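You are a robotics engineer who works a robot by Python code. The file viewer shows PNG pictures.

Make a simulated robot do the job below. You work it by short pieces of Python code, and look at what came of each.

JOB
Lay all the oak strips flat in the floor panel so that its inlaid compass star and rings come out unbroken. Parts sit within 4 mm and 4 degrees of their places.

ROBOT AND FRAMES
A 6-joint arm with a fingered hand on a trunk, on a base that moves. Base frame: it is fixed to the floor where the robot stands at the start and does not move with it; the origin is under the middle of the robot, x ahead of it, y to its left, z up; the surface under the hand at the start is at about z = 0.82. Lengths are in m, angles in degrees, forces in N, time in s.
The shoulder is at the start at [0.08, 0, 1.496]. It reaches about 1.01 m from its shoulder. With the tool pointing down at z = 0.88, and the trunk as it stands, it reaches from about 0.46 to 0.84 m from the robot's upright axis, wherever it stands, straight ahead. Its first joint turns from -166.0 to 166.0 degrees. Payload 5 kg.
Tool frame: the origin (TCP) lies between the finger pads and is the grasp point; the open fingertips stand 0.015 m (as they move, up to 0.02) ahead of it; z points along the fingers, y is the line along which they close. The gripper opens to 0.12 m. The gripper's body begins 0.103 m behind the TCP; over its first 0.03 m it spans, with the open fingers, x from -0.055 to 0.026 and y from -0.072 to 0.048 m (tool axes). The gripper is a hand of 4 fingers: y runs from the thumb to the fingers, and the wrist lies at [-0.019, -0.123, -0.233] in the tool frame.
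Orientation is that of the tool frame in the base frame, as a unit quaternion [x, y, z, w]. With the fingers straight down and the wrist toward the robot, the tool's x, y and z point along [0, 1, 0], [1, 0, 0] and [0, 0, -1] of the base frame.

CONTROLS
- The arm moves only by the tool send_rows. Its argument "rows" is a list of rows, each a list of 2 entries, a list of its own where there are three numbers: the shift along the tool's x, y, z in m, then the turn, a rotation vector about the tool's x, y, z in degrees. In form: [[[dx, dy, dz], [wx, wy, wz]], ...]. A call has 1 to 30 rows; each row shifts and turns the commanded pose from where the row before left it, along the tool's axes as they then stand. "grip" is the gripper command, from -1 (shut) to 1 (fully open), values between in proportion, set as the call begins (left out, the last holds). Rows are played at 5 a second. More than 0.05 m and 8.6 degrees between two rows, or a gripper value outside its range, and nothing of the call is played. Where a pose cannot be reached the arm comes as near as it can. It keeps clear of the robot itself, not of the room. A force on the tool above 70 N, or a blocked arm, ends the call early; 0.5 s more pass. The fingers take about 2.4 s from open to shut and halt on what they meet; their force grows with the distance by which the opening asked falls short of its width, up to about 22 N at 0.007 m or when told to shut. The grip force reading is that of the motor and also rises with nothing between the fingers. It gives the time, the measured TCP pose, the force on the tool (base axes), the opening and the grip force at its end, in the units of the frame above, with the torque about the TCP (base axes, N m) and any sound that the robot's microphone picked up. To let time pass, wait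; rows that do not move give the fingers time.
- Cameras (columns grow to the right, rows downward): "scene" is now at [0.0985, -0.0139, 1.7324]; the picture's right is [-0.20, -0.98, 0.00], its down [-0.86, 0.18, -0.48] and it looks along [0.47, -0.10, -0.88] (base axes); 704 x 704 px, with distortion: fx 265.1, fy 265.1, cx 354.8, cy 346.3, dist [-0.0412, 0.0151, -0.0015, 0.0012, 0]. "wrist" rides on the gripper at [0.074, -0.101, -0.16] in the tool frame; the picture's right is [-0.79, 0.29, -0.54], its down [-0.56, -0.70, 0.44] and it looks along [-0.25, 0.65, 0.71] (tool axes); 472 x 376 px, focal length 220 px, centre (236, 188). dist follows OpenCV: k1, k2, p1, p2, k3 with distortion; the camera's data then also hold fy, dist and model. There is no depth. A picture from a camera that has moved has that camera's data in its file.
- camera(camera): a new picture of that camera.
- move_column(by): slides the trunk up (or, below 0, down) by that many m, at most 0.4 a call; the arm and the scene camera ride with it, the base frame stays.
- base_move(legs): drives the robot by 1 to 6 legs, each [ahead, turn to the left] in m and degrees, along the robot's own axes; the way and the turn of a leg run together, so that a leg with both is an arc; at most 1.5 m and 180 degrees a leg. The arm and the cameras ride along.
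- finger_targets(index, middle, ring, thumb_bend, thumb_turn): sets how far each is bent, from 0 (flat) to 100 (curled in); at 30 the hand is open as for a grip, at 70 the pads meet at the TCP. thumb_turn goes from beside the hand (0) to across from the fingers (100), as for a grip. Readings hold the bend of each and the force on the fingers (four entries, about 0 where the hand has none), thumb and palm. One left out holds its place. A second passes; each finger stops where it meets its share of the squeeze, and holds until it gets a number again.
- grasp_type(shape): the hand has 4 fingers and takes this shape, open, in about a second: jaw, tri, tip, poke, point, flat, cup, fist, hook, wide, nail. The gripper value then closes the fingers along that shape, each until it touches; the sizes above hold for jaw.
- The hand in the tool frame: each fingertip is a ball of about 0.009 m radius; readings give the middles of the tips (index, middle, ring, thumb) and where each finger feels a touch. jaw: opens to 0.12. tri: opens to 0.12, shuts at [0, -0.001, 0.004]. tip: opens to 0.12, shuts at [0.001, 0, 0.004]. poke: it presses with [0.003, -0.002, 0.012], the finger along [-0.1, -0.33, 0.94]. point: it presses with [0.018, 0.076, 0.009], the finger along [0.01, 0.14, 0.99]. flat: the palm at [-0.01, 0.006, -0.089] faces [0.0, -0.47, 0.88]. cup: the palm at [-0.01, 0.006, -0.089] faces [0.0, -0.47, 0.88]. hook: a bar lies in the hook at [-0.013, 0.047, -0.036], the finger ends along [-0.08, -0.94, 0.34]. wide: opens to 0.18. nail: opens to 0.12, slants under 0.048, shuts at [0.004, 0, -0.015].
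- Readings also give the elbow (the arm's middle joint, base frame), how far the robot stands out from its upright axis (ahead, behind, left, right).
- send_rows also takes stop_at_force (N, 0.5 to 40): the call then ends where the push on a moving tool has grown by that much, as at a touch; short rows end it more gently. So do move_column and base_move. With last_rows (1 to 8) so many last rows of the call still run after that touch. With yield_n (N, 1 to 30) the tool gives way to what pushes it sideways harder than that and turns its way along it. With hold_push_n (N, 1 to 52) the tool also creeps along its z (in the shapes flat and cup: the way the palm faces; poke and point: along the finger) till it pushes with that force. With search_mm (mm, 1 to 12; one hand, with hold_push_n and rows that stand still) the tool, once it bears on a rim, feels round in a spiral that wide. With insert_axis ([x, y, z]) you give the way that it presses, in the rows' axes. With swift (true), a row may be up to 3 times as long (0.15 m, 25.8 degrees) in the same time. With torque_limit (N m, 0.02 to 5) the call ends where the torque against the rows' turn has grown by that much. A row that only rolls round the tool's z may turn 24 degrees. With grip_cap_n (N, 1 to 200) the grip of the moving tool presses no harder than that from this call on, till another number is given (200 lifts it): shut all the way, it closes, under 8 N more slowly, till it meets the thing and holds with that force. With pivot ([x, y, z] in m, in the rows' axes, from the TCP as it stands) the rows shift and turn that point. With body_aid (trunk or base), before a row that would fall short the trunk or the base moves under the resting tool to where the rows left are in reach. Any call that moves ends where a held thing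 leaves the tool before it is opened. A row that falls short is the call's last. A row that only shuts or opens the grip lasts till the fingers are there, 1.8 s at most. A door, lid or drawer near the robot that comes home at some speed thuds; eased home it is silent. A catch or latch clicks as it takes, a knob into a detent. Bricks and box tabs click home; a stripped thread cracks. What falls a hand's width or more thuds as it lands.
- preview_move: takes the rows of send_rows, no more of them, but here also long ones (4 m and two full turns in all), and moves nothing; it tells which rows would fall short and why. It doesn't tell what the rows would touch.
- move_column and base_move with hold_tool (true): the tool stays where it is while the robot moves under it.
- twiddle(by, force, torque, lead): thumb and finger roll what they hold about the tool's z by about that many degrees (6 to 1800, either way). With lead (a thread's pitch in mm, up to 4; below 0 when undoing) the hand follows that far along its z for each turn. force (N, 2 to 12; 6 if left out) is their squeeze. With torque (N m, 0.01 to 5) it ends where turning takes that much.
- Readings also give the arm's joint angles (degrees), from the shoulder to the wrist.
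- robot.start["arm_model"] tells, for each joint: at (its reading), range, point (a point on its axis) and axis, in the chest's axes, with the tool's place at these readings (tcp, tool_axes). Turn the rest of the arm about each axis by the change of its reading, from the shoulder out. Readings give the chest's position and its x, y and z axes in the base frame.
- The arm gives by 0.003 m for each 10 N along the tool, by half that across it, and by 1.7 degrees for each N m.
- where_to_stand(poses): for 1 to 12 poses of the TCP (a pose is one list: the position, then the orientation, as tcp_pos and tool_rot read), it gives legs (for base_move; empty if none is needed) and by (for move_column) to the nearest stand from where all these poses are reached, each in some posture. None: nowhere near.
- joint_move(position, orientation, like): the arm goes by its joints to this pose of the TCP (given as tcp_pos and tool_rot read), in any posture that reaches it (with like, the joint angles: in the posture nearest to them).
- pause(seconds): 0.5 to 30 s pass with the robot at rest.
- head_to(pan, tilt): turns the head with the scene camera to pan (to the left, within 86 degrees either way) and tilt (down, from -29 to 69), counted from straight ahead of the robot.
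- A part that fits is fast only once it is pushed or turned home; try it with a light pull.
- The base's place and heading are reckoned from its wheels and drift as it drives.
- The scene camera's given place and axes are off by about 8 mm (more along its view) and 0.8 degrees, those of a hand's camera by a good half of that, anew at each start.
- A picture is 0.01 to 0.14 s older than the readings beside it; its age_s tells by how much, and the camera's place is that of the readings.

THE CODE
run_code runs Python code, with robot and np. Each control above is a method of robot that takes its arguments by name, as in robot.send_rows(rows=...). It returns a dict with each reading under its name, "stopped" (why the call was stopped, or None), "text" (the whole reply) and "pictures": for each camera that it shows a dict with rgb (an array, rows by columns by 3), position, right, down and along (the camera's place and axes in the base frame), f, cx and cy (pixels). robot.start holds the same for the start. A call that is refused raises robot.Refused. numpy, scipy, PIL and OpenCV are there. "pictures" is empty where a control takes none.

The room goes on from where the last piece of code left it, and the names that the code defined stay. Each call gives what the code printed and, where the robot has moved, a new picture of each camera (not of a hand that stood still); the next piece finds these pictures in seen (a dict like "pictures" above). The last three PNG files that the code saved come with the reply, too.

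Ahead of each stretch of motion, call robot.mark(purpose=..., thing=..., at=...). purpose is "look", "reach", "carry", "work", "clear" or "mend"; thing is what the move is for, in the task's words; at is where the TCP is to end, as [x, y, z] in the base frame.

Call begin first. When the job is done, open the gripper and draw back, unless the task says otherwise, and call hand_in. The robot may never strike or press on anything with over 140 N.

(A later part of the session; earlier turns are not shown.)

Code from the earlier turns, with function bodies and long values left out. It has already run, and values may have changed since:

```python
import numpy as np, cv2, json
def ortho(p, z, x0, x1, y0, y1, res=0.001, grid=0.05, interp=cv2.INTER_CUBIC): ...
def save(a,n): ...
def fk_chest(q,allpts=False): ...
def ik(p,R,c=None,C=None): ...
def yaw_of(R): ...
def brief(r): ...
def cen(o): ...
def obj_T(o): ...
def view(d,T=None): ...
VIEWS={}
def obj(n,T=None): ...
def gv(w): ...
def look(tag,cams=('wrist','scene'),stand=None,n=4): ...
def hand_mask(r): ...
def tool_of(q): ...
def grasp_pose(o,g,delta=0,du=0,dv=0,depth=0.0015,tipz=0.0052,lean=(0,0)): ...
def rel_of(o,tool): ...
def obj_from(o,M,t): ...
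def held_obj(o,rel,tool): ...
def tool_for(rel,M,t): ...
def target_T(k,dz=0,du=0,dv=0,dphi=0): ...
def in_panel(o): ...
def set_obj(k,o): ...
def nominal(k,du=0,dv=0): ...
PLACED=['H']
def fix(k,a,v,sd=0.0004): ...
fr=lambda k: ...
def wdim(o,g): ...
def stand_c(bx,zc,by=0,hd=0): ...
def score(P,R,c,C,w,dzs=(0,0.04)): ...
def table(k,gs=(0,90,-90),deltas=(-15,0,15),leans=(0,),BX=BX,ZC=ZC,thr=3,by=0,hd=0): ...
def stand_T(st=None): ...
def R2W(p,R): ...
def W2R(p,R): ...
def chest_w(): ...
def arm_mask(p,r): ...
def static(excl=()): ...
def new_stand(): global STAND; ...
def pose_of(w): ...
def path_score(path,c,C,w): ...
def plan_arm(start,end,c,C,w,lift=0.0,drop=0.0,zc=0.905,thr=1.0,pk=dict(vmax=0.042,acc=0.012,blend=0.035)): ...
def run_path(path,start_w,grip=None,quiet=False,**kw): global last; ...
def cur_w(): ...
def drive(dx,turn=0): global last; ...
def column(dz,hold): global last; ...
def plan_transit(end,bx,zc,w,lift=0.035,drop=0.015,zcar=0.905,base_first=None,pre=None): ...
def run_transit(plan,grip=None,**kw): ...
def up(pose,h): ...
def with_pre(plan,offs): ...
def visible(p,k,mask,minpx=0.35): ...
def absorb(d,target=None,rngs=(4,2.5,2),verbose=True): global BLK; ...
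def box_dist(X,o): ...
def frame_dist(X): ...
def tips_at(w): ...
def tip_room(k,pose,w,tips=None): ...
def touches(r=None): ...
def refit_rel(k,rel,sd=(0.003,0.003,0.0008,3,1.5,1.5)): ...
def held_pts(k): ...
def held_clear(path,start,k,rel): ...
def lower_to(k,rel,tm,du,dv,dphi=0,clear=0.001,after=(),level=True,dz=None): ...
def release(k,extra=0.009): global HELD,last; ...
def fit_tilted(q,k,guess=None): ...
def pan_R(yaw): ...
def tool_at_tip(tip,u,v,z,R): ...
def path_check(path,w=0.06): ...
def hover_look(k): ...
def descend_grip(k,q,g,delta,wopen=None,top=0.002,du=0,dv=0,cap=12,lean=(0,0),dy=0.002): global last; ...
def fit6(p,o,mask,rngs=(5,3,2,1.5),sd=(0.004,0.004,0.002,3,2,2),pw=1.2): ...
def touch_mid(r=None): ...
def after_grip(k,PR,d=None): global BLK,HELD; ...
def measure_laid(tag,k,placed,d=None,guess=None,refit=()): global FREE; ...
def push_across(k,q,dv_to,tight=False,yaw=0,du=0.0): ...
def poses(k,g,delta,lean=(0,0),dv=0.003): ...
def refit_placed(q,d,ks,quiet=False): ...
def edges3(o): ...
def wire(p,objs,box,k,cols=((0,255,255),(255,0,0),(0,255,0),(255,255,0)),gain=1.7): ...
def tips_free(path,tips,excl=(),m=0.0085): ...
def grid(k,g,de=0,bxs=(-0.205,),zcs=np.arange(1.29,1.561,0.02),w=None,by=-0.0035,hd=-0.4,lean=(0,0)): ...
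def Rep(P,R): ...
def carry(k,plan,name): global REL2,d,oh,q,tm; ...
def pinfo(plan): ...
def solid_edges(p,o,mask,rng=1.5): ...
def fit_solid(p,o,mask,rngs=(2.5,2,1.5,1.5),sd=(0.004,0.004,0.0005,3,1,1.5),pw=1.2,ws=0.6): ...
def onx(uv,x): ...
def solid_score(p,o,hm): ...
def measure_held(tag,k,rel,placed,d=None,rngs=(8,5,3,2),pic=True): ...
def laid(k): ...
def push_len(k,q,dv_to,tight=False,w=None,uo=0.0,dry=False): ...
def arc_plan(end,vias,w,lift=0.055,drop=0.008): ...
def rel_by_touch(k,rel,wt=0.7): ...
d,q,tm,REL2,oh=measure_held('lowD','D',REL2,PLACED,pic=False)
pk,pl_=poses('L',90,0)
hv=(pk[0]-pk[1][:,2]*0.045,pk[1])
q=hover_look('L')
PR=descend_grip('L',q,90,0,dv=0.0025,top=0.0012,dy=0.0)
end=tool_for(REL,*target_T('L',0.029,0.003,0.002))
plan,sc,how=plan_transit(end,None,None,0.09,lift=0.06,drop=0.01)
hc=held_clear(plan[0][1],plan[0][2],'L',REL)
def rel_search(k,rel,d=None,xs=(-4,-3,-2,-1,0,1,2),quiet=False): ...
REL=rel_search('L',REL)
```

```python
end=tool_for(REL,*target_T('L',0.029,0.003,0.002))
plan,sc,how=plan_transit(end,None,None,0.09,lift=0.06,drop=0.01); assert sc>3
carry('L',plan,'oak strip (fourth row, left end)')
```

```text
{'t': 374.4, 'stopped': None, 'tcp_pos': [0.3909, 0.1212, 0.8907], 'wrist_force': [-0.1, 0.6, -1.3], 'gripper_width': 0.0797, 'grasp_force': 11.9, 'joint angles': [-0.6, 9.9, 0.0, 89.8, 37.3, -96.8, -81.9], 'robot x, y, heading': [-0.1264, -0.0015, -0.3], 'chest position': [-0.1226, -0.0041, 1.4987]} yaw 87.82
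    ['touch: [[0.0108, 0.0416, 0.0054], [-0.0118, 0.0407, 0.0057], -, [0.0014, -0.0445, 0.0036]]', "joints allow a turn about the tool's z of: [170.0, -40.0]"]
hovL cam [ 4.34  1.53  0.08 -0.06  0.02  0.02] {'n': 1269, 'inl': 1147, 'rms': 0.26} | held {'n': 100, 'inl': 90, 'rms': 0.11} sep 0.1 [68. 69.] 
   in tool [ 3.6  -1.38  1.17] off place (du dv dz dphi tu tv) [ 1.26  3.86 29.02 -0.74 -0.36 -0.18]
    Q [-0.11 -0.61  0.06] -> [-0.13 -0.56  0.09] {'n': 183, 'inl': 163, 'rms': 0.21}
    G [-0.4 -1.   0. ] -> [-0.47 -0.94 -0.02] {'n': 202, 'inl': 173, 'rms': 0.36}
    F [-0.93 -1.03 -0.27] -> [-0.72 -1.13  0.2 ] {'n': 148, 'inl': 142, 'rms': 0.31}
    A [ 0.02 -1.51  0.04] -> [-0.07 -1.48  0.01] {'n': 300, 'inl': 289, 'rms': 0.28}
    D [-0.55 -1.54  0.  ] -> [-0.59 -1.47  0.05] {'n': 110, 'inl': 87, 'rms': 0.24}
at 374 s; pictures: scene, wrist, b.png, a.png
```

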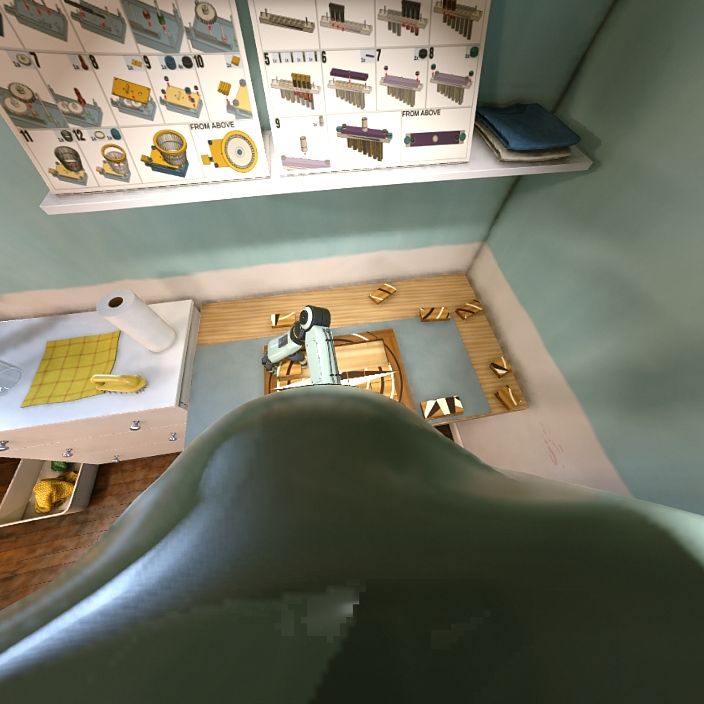

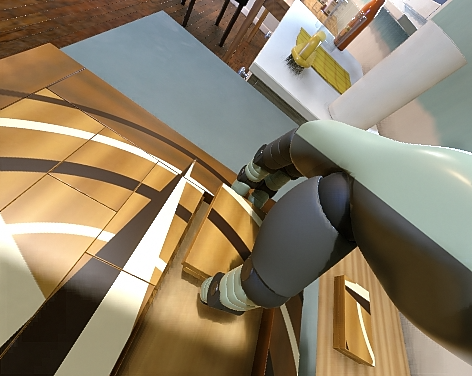

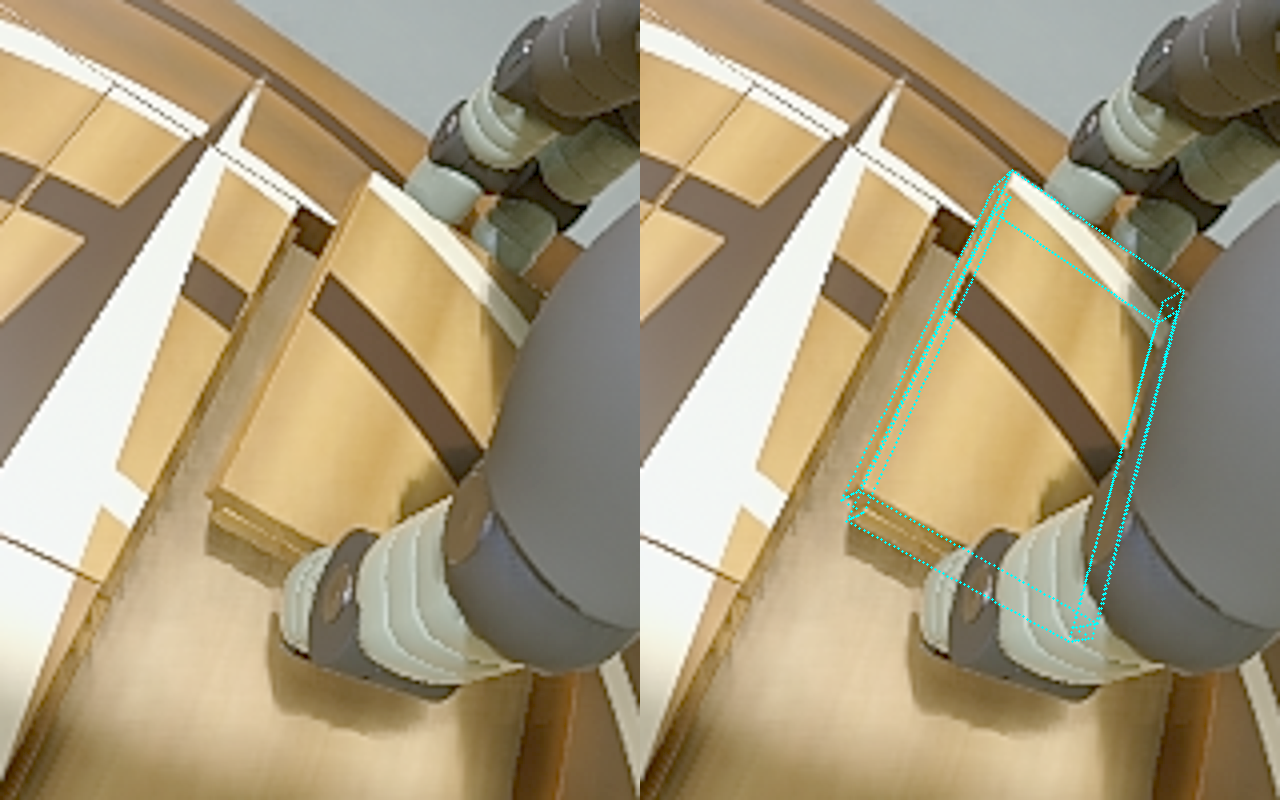

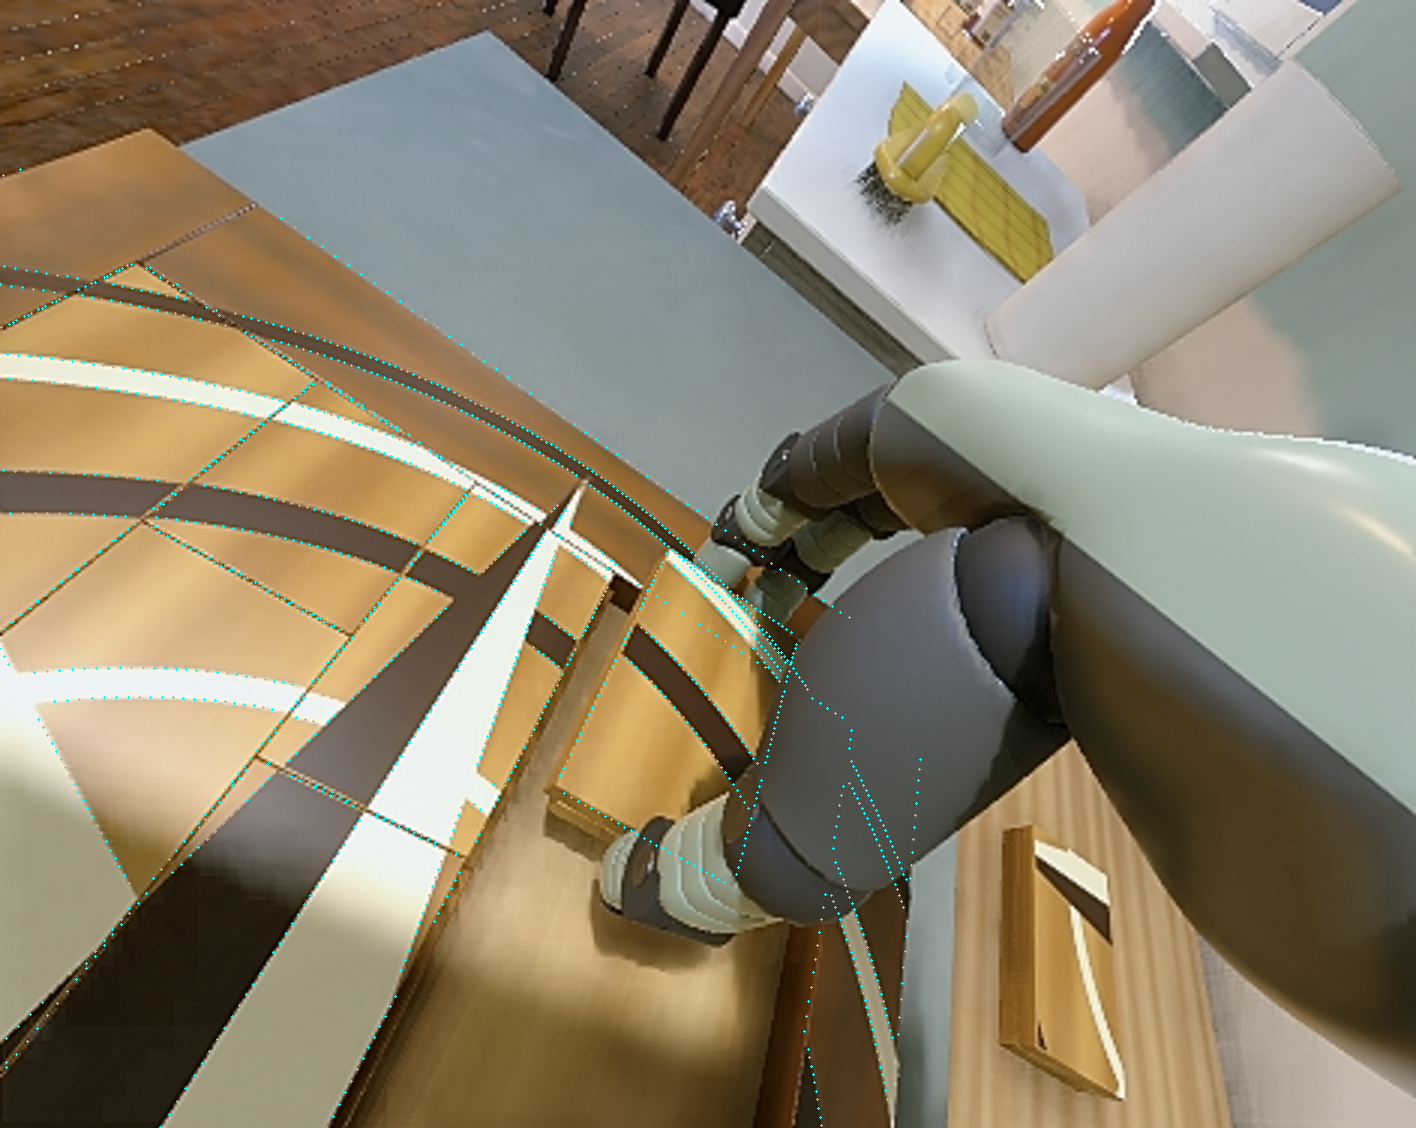

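```python
lower_to('L',REL2,tm,0.002,0.0013,after=[(-0.0013,0,0),(-0.0009,0,0),(-0.0006,0,0)],level=False)
d,q,tm,REL2,oh=measure_held('lowL','L',REL2,PLACED,pic=False)
g=in_panel(oh)
if g[0]<1.5 and g[1]>0.3 and g[2]<16.5: q=release('L')
```

```text
{'t': 376.3, 'stopped': None, 'tcp_pos': [0.3899, 0.1226, 0.8762], 'wrist_force': [-0.7, -0.2, -0.7], 'gripper_width': 0.0798, 'grasp_force': 12.2, 'joint angles': [-0.8, 9.7, 0.0, 87.6, 37.2, -95.0, -83.6], 'robot x, y, heading': [-0.1264, -0.0015, -0.3], 'chest position': [-0.1226, -0.0039, 1.4987]} yaw 88.40
    ['touch: [[0.0109, 0.0414, 0.0052], [-0.0126, 0.041, 0.0046], -, [0.0005, -0.0439, 0.0042]]', "joints allow a turn about the tool's z of: [180.0, -50.0]"]
aim dz 14.7 touch: [[0.0109, 0.0414, 0.0052], [-0.0126, 0.041, 0.0046], -, [0.0005, -0.0439, 0.0042]] [6.0, 5.4, 0.0, 0.1, 11.5, 0.1]
lowL cam [ 4.61  2.95 -0.75 -0.05 -0.05  0.08] {'n': 1279, 'inl': 1155, 'rms': 0.26} | held {'n': 101, 'inl': 96, 'rms': 0.09} sep 0.0 [67. 66.] 
   in tool [ 3.45 -1.44  1.19] off place (du dv dz dphi tu tv) [-0.29  1.95 14.38 -0.46 -0.49 -0.58]
w 0.0908 F 0.1 [0.0, 0.0, 0.0, 0.0, 0.0, 0.1] tips [[0.012, 0.0553, 0.0043], [-0.0115, 0.0547, 0.0053], [-0.0331, -0.0083, -0.067], [0.0005, -0.0563, 0.0028]] force [-0.4, -0.2, 0.3]
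no touch
laidL120 L flat [-0.02  1.16  0.05] {'n': 154, 'inl': 138, 'rms': 0.12} | free [-2.06  1.99 -3.26 -0.03  0.63  0.66] {'n': 156, 'inl': 151, 'rms': 0.12}
   cam [ 4.69  2.93 -0.72 -0.05 -0.05  0.09] {'n': 1291, 'inl': 1159, 'rms': 0.27}
at 378 s; pictures: scene, wrist, a.png
```

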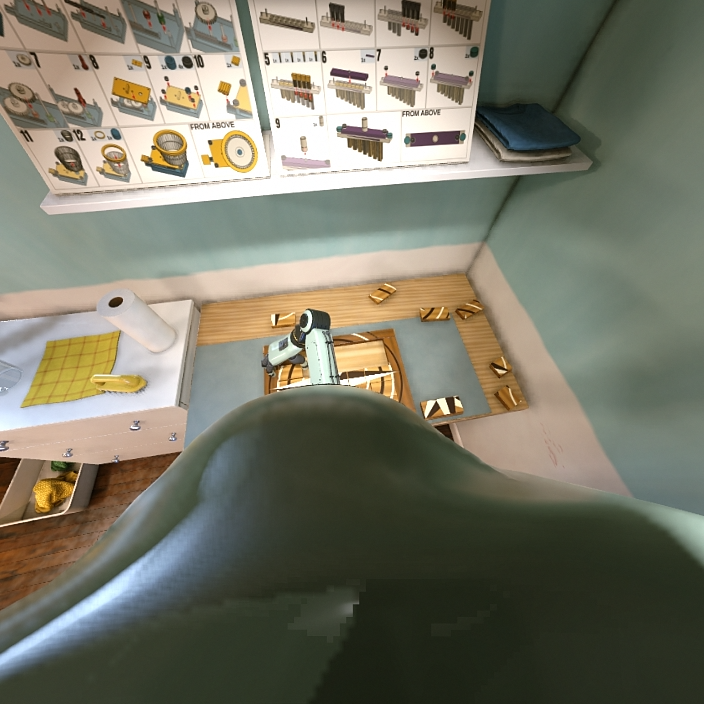

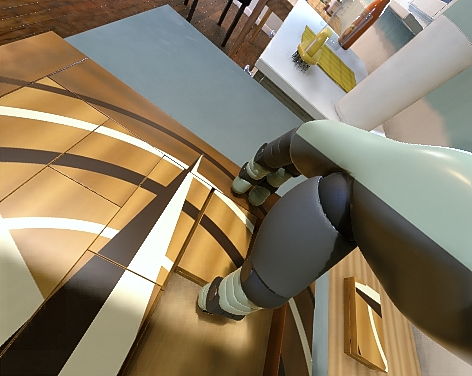

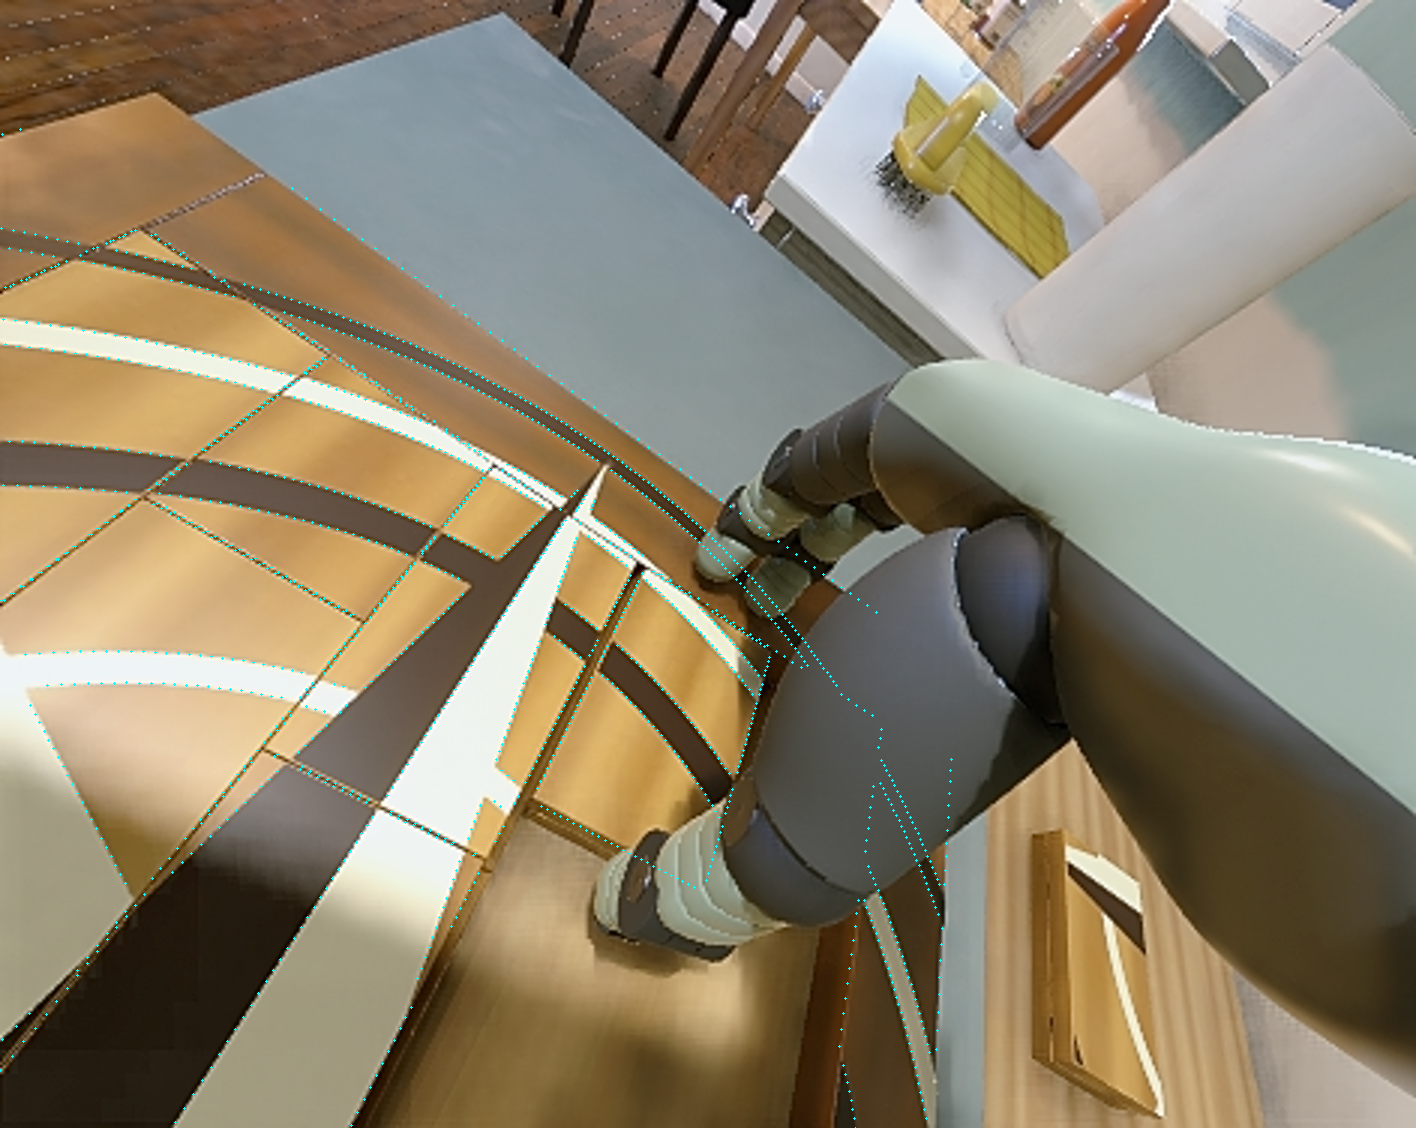

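```python
q=push_len('L',q,-0.002,True,w=0.082)
```

```text
tips free [5.7 6.6 6.5 6.1 9.2 5.5 4.5] [22.4] arm 18.5
w 0.0827 F 0.0 [0.0, 0.0, 0.0, 0.0, 0.0, 0.0] tips [[0.0104, 0.0487, 0.0046], [-0.012, 0.05, 0.0049], [-0.0327, -0.0084, -0.0663], [0.0001, -0.0505, 0.0036]] force [0.0, -0.8, 0.3]
befL L flat [-0.26  0.8   0.15] {'n': 220, 'inl': 217, 'rms': 0.17} | free [-0.92  0.88 -0.69 -0.07  0.19 -0.39] {'n': 220, 'inl': 218, 'rms': 0.15}
   cam [ 3.46  1.9   0.1  -0.02  0.05  0.  ] {'n': 1324, 'inl': 1190, 'rms': 0.25}
{'t': 381.1, 'stopped': "stopped in row 5: the force on the tool changed by as much as was asked; the commanded pose now lies on the row's line, as far along as the tool got", 'tcp_pos': [0.4275, 0.0727, 0.8663], 'wrist_force': [2.7, -0.5, 0.6], 'gripper_width': 0.0831, 'grasp_force': 0.2, 'joint angles': [5.3, 15.3, 0.0, 78.3, 37.2, -95.3, -91.1], 'robot x, y, heading': [-0.1264, -0.0015, -0.3], 'chest position': [-0.1222, -0.004, 1.4987]} yaw 88.40
    ['touch: [[0.0179, 0.049, 0.0065], -, -, -]', "joints allow a turn about the tool's z of: [200.0, -70.0]", "stopped in row 5: the force on the tool changed by as much as was asked; the commanded pose now lies on the row's line, as far along as the tool got"]
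touch: [[0.0179, 0.049, 0.0065], -, -, -] [2.5, 0.0, 0.0, 0.0, 0.0, 0.1]
pushL L flat [-0.67 -2.93  0.03] {'n': 206, 'inl': 197, 'rms': 0.24} | free [-0.76 -2.85 -0.11 -0.35  0.54 -0.58] {'n': 205, 'inl': 198, 'rms': 0.15}
   cam [ 3.99  1.89 -0.05  0.04 -0.08  0.07] {'n': 1364, 'inl': 1218, 'rms': 0.27}
tip [-156.7   91.6    1.3] -> edge offset -0.6
at 381 s; pictures: scene, wrist, a.png
```

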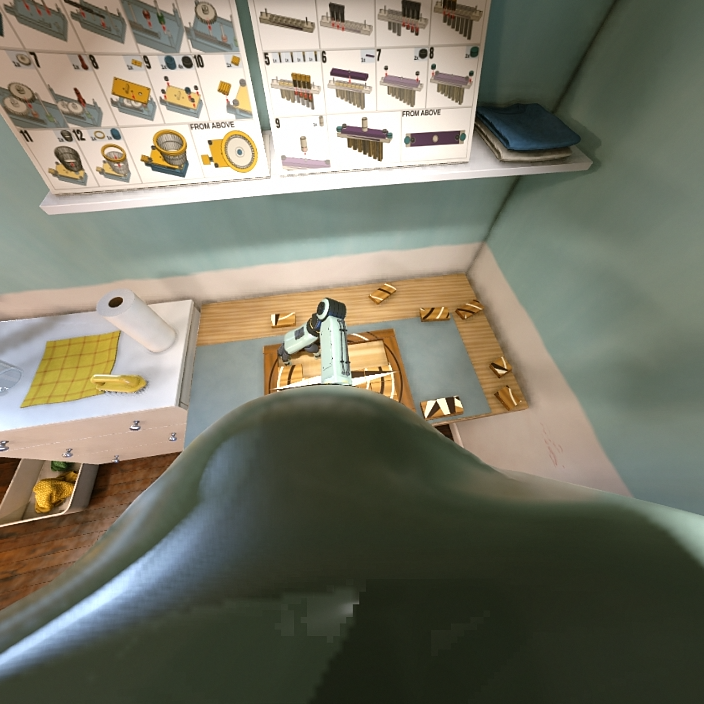

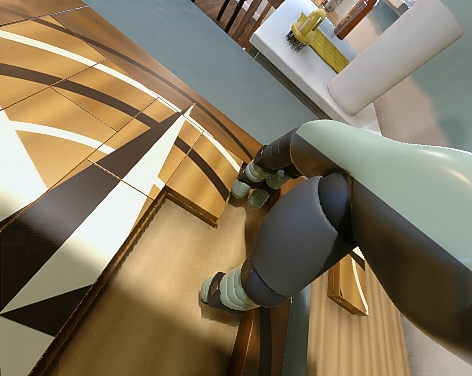

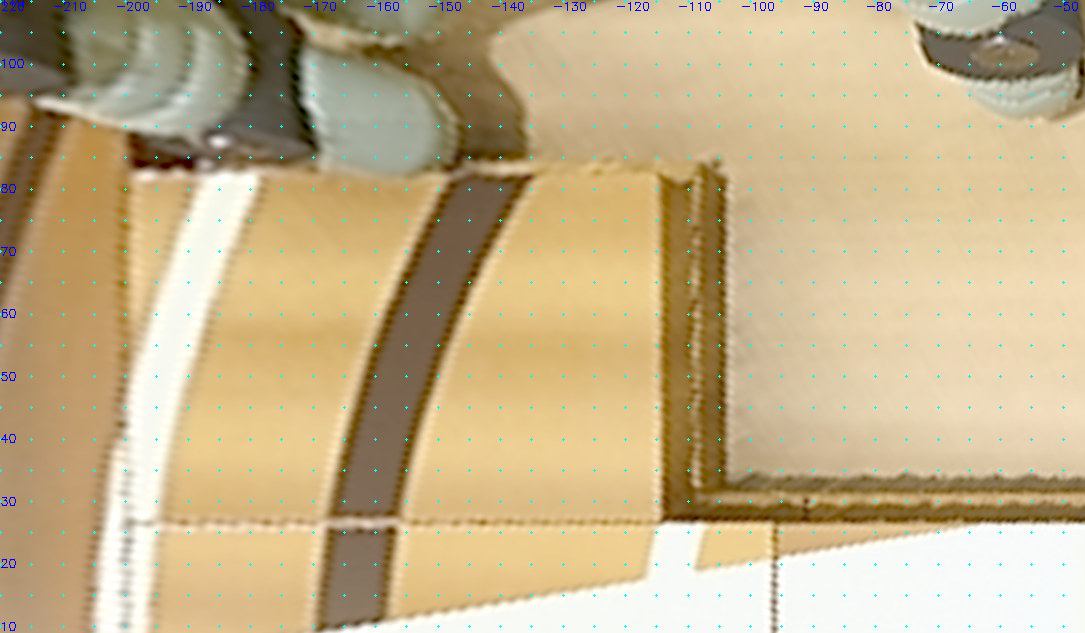

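```python
set_obj('L',nominal('L',-0.0006,-0.0022))
pk,pl_=poses('R',90,0)
plan,sc,how=plan_transit(up(pk,0.042),None,None,0.082,lift=0.035,drop=0.0); print(sc,how,pinfo(plan))
c,C=chest_w(); print(path_score(plan[0][1],c,C,0.082).round(0)); print(np.array([np.r_[p,yaw_of(R)] for p,R in plan[0][1]])[-6:].round(3))
```

```text
7.097812001482247 (0, 0, 0.5) [('arm', 24)]
[19. 16. 16. 17. 19. 20. 22. 24. 26. 28. 31. 33. 36. 37. 36. 34. 33. 31. 29. 26. 22. 17. 10.  7.]
[[  0.301  -0.533   0.887 -44.762]
 [  0.293  -0.569   0.886 -52.707]
 [  0.286  -0.606   0.885 -60.651]
 [  0.28   -0.631   0.885 -66.325]
 [  0.277  -0.647   0.884 -69.73 ]
 [  0.276  -0.652   0.884 -70.865]]
at 381 s; pictures: none, as the robot has not moved
```

```python
robot.mark(purpose='reach',thing='oak strip (fourth row, second from left)',at=Rep(*pk))
run_transit(with_pre(plan,[(0.003,0,0.001)]))
q=hover_look('R'); print(tip_room('R',poses('R',90,0)[0],0.082))
```

```text
{'t': 386.6, 'stopped': None, 'tcp_pos': [0.2813, -0.6524, 0.8887], 'wrist_force': [1.1, 4.2, 0.7], 'gripper_width': 0.0819, 'grasp_force': 0.0, 'joint angles': [63.8, 34.7, 0.0, 50.6, -5.1, -48.1, 8.6], 'robot x, y, heading': [-0.1264, -0.0015, -0.3], 'chest position': [-0.1198, -0.0028, 1.4988]} yaw -70.42
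    ['touch: [-, [-0.0146, 0.0804, -0.0439], -, -]', "joints allow a turn about the tool's z of: [50.0, -40.0]"]
cam [ 2.3  2.3 -0.2] {'R': (69, 0.3, [0.1, -0.3, -0.0]), 'S': (114, 0.15, [-0.2, 0.1, 0.0]), 'P': (213, 0.19, [-0.0, -0.0, -0.0])}
('R',) x=0.2765 y=-0.6560 phi=199.2638 u0=-0.1124 u1=-0.0508 v0=0.0290 v1=0.0852 dz=0.0000 tu=0.0001 tv=-0.0000
{'R': [9.2, 9.2, 10.7]}
at 387 s; pictures: scene, wrist, a.png
```

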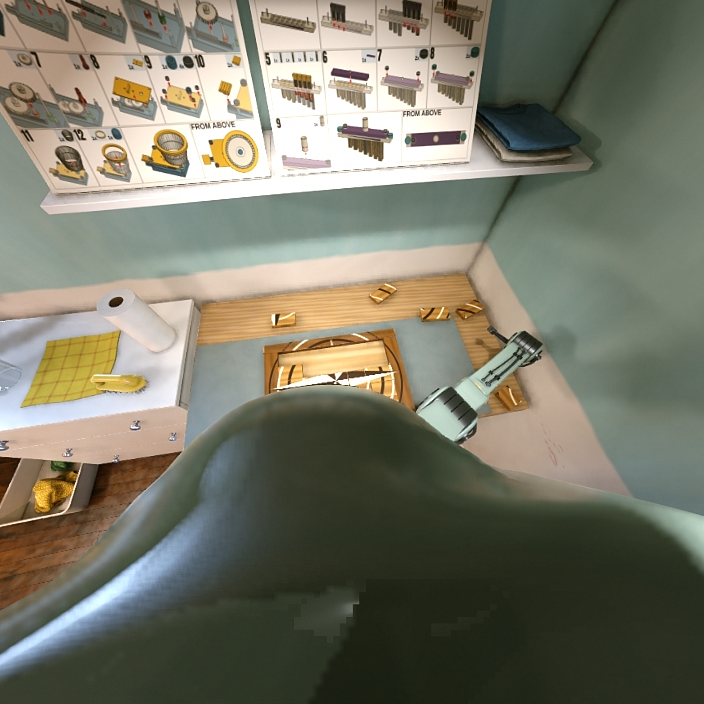

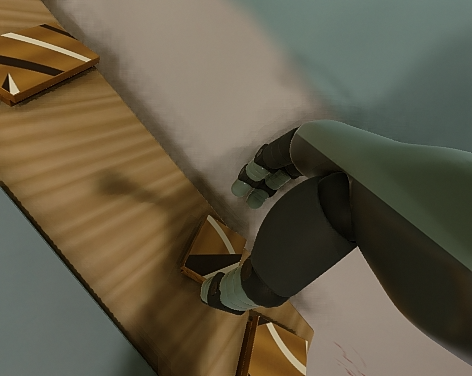

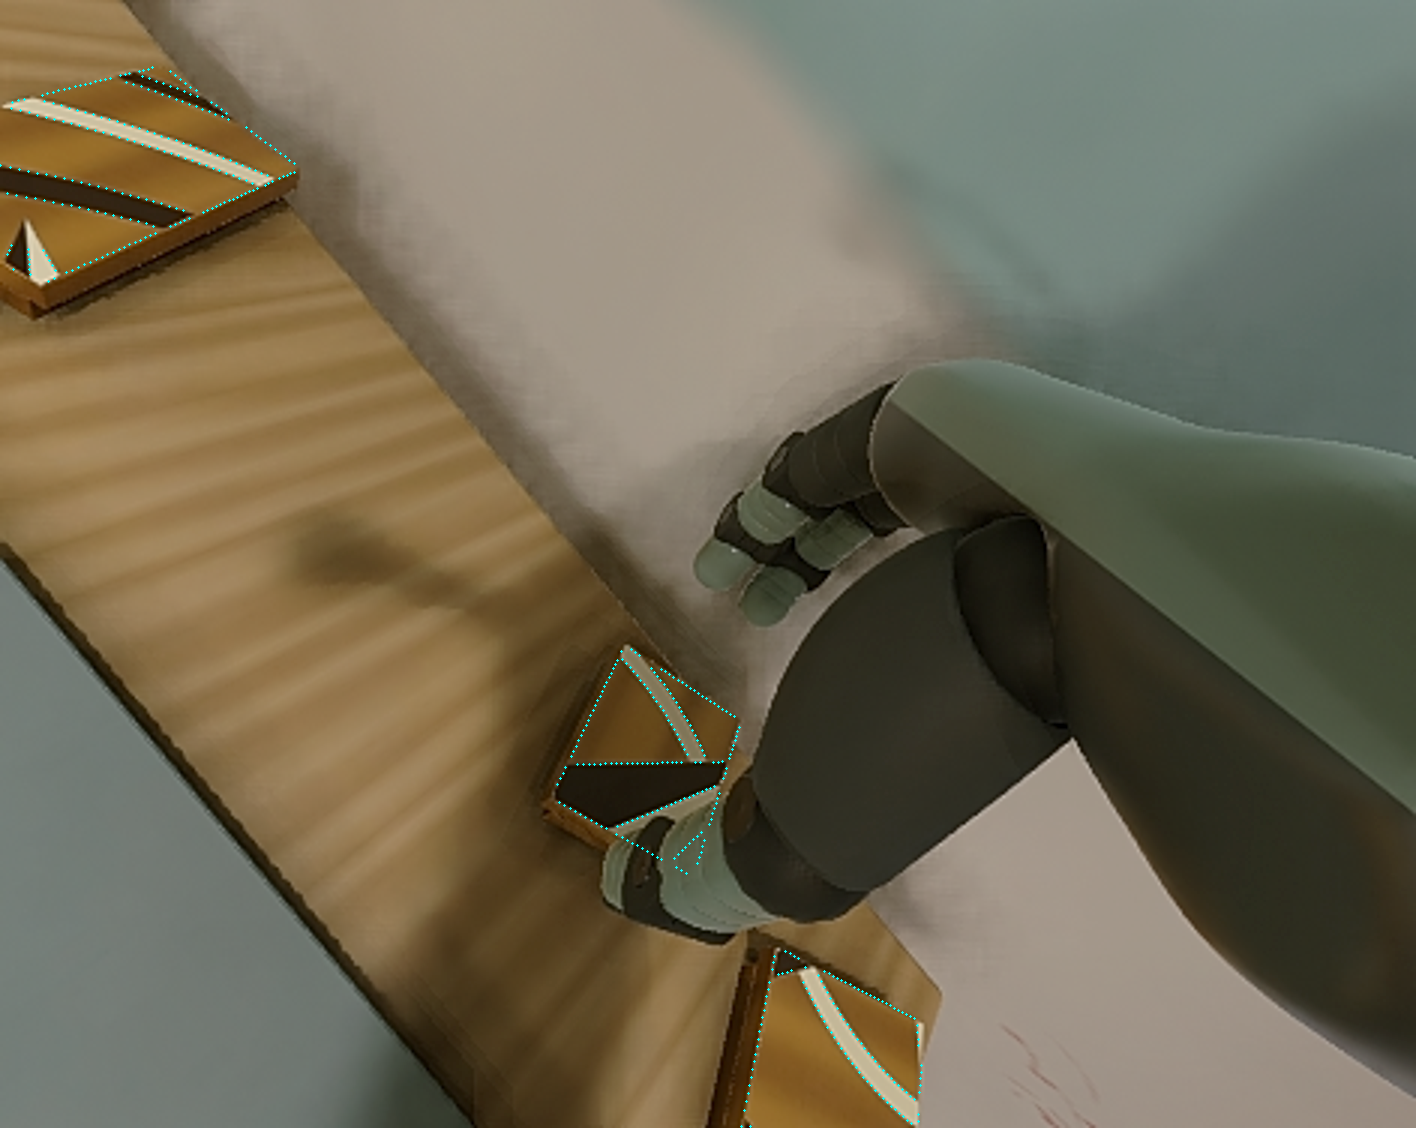

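```python
tm=tool_of(q); Xw=tm[0]+tm[1]@np.array([-0.0146,0.0804,-0.0439]); print('wall point',Xw.round(4))
robot.mark(purpose='mend',thing='knuckle off the wall',at=Rep(tm[0]-tm[1][:,1]*0.02,tm[1]))
last=robot.send_rows(rows=[[[0,-0.009,0],[0,0,0]],[[0,-0.011,0],[0,0,0]]]); brief(last); print(touches())
q=hover_look('R')
# table edge, for the wall's direction
for uv in((150/3,35/3),(290/3,205/3),(520/3,478/3),(620/3,590/3)): pass
save(ortho(q,0.822,0.1,0.65,-0.8,-0.55,res=0.0005),'b.png')
```

```text
wall point [ 0.298  -0.7303  0.9323]
{'t': 387.4, 'stopped': None, 'tcp_pos': [0.2746, -0.6371, 0.8884], 'wrist_force': [-0.1, -0.4, -0.3], 'gripper_width': 0.0827, 'grasp_force': 0.0, 'joint angles': [63.6, 30.6, 0.0, 57.9, -5.1, -51.3, 8.6], 'robot x, y, heading': [-0.1264, -0.0015, -0.3], 'chest position': [-0.1211, -0.0038, 1.4986]} yaw -70.77
    ["joints allow a turn about the tool's z of: [60.0, -50.0]"]
no touch
cam [-0.6  0.7  0. ] {'R': (74, 0.33, [0.1, -0.0, -0.0]), 'S': (121, 0.14, [0.1, -0.0, -0.0]), 'P': (244, 0.16, [-0.0, 0.1, 0.0])}
('R',) x=0.2766 y=-0.6559 phi=199.2837 u0=-0.1125 u1=-0.0508 v0=0.0290 v1=0.0852 dz=0.0000 tu=0.0001 tv=-0.0000
at 387 s; pictures: scene, wrist, a.png, b.png
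```

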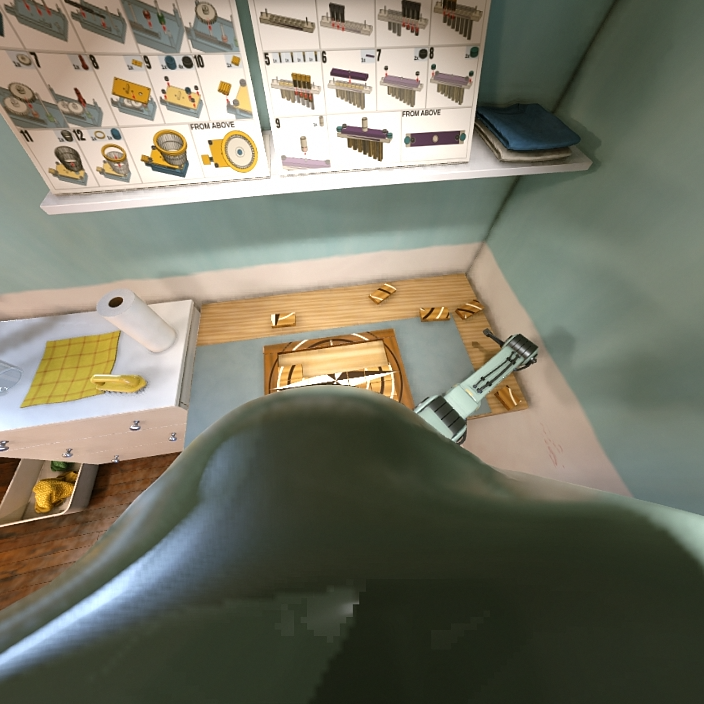

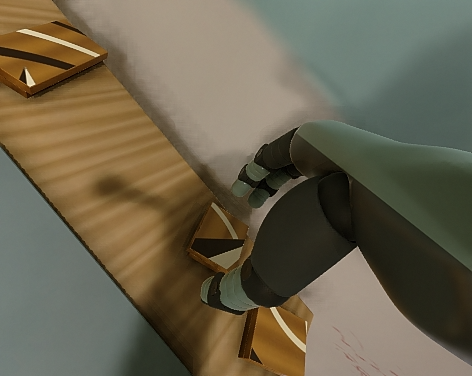

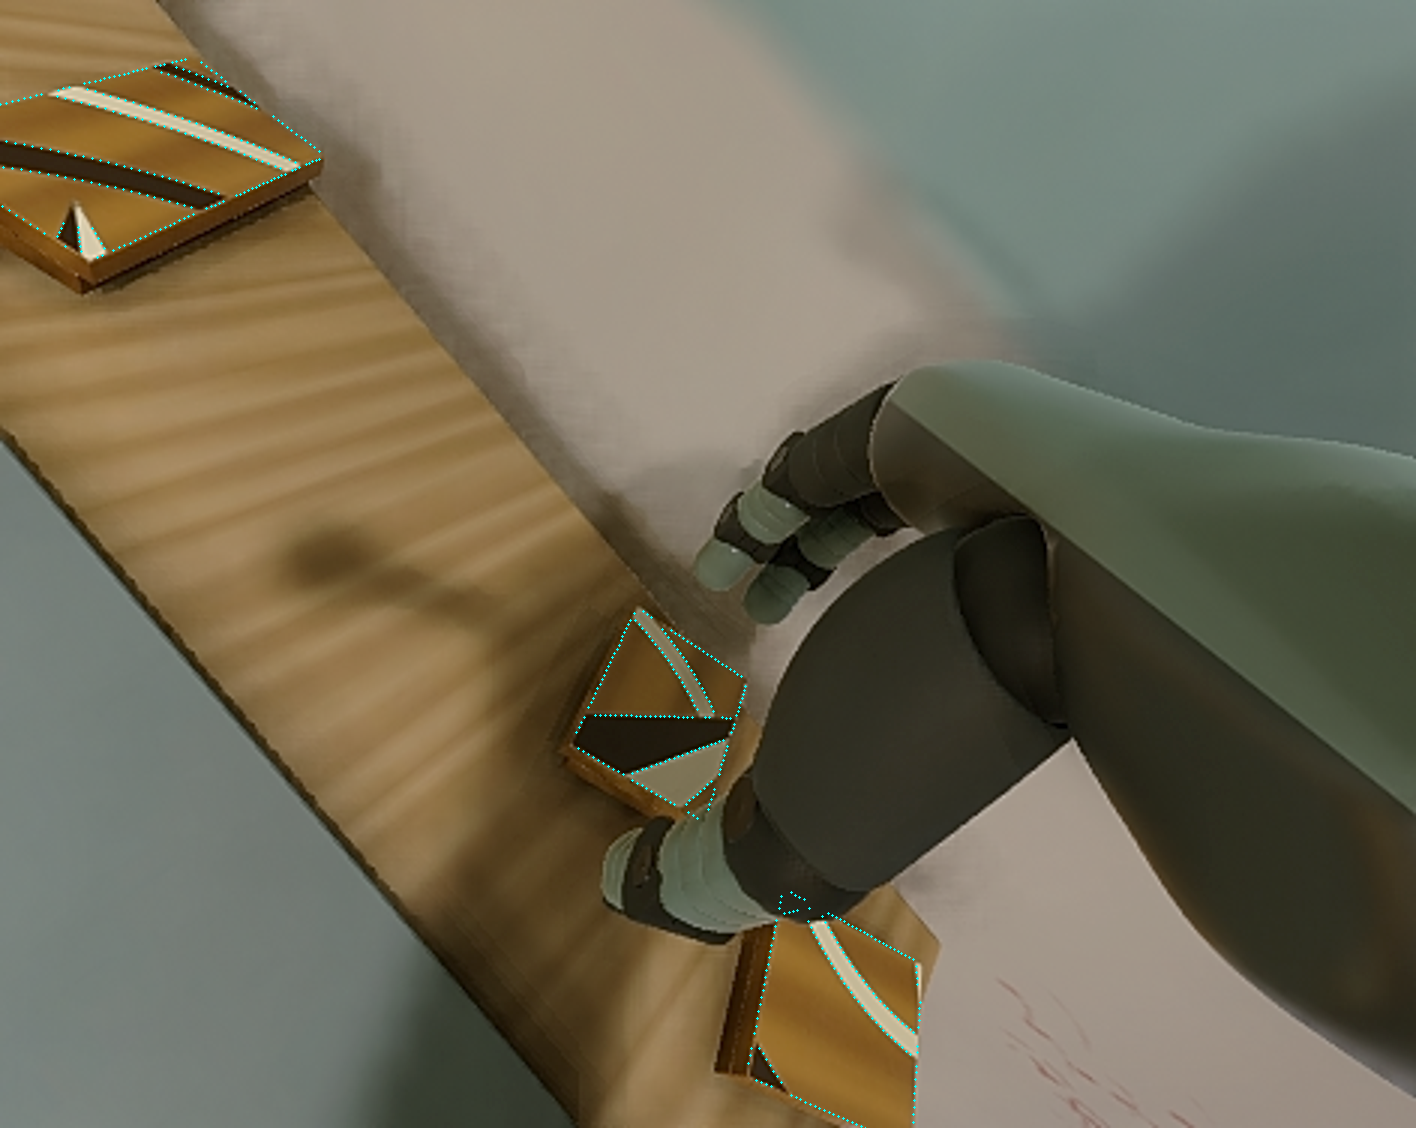

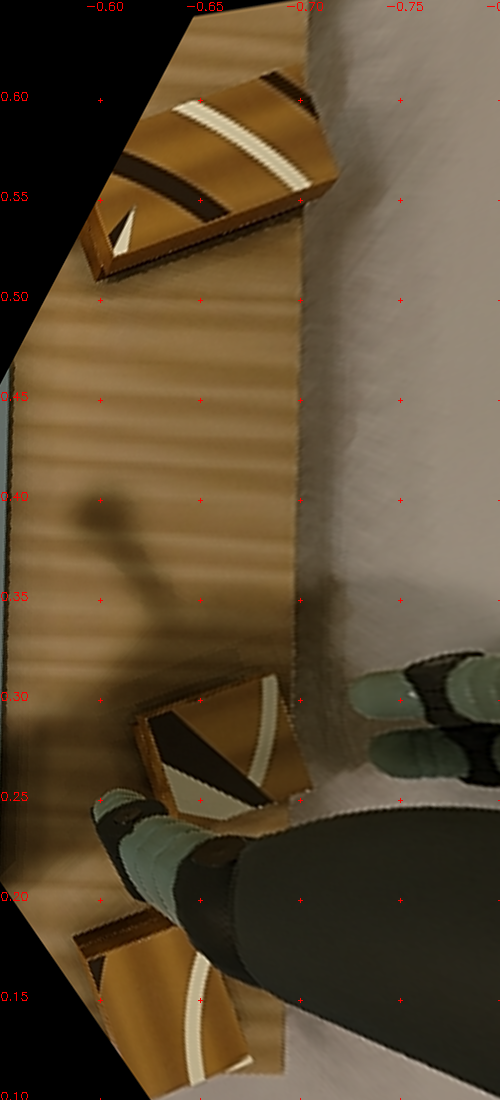

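```python
def body_spheres(p,R,q,c,C=np.eye(3),w=0.08):
    h=w/2; L=[]; kn=0.0815+0.2*(w-0.082)
    for x in(-0.014,0.011):
        L+=[([x,h+0.009,0.003],0.011),([x,kn-0.012,-0.044],0.012),([x,0.035,-0.1],0.02)]
    L+=[([-0.038,0.05,-0.07],0.016),([-0.04,0.035,-0.1],0.02)]
    L+=[([0,-h-0.012,-0.005],0.012),([0,-max(h,0.03)-0.02,-0.05],0.02),([-0.015,-0.05,-0.11],0.042),([-0.017,-0.085,-0.18],0.055),([-0.019,-0.123,-0.233],0.08),([0.074,-0.101,-0.165],0.035)]
    X=np.array([l[0] for l in L])@R.T+p; r=np.array([l[1] for l in L])
    _,_,pts=fk_chest(q,True); pts=pts@C.T+c; sh,el,wr=pts[1],pts[2],pts[4]
    A=np.array([sh+(el-sh)*t for t in(0.5,0.75,1)]+[el+(wr-el)*t for t in(0.25,0.5,0.75)])
    return X,r,A,np.array([0.06,0.065,0.075,0.06,0.055,0.055])
def clear_parts(p,R,q,c,C=np.eye(3),w=0.08):
    X,r,A,ra=body_spheres(p,R,q,c,C,w); Y=np.vstack([X,A]); rr=np.r_[r,ra]
    d=[(Y[:,1]-(-0.7300-0.021*(Y[:,0]-0.298))-rr).min(),((0.805+0.021*Y[:,1])-Y[:,0]-rr).min()]
    d.append((np.hypot(np.maximum(np.hypot(Y[:,0]-0.618,Y[:,1]-0.604)-0.058,0),np.maximum(Y[:,2]-1.09,0))-rr).min())
    d.append((np.linalg.norm(np.maximum(np.c_[0.335-Y[:,0],0.515-Y[:,1],Y[:,2]-0.85],0),axis=1)-rr).min())
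    d.append((np.linalg.norm(np.maximum(np.c_[0.11-A[:,0],A[:,2]-0.86],0),axis=1)-ra).min())
    d.append((np.linalg.norm(np.maximum(np.c_[0.50-Y[:,0],1.38-Y[:,2]],0),axis=1)-rr).min())
    return d
def clearance(p,R,q,c,C=np.eye(3),w=0.08): return min(clear_parts(p,R,q,c,C,w))
c,C=chest_w()
for w,dy in((0.1,-0.015),(0.11,-0.0195),(0.115,-0.022)):
    P,R=grasp_pose(obj('R'),90,0,0,0.0025,depth=0.0032); P=P+R[:,1]*dy
    print(w,dy,(np.array(clear_parts(P,R,ik(P,R,c,C),c,C,w))*1e3).round(1),tip_room('R',(P,R),w))
```

```text
0.1 -0.015 [  4.8 453.6 858.  787.4 186.7 340.5] {'R': [3.2, 3.2, 34.7]}
0.11 -0.0195 [  7.2 455.2 856.1 781.5 185.5 341.5] {'R': [3.7, 3.7, 44.2]}
0.115 -0.022 [  8.6 456.1 855.  778.3 184.8 342.1] {'R': [3.7, 3.7, 49.2]}
at 387 s; pictures: none, as the robot has not moved
```

```python
robot.mark(purpose='reach',thing='oak strip (fourth row, second from left)',at=Rep(P,R))
PR=descend_grip('R',q,90,0,wopen=0.112,dv=0.0025,top=0.0016,dy=-0.021)
L_=touch_mid(); ym=(L_[:-1,1].mean()+L_[-1,1])/2; print('mid',ym,last['t'])
o=obj('R'); M,t=obj_T(o); set_obj('R',obj_from(o,M,t+PR[1][:,1]*(ym-0.021)*np.array([1,1,0])))
REL=after_grip('R',PR); rel_by_touch('R',REL)
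```

```text
w 0.0579 F 11.7 [5.3, 6.2, 0.0, 0.0, 11.3, 0.0] tips [[0.0106, 0.037, 0.004], [-0.0113, 0.0372, 0.0037], [-0.0339, -0.0086, -0.0724], [0.0013, -0.0399, 0.0042]] force [-0.8, 0.2, 1.0]
touch: [[0.0115, 0.031, 0.0051], [-0.0104, 0.0297, 0.0047], -, [0.0013, -0.0327, 0.0035]]
mid -0.001174999999999999 393.4
arm error [-1.1 -0.8 -2.5] {'n': 177, 'inl': 164, 'rms': 0.19} | strip moved [ 2.4  1.8 -0. ] -0.3 [ 0. -0.] {'n': 49, 'inl': 49, 'rms': 0.07} in tool [ 6.61 -2.52 -0.89]
touch mid -1.2 shift [-0.6  0.9  1.5]
at 393 s; pictures: scene, wrist, a.png
```

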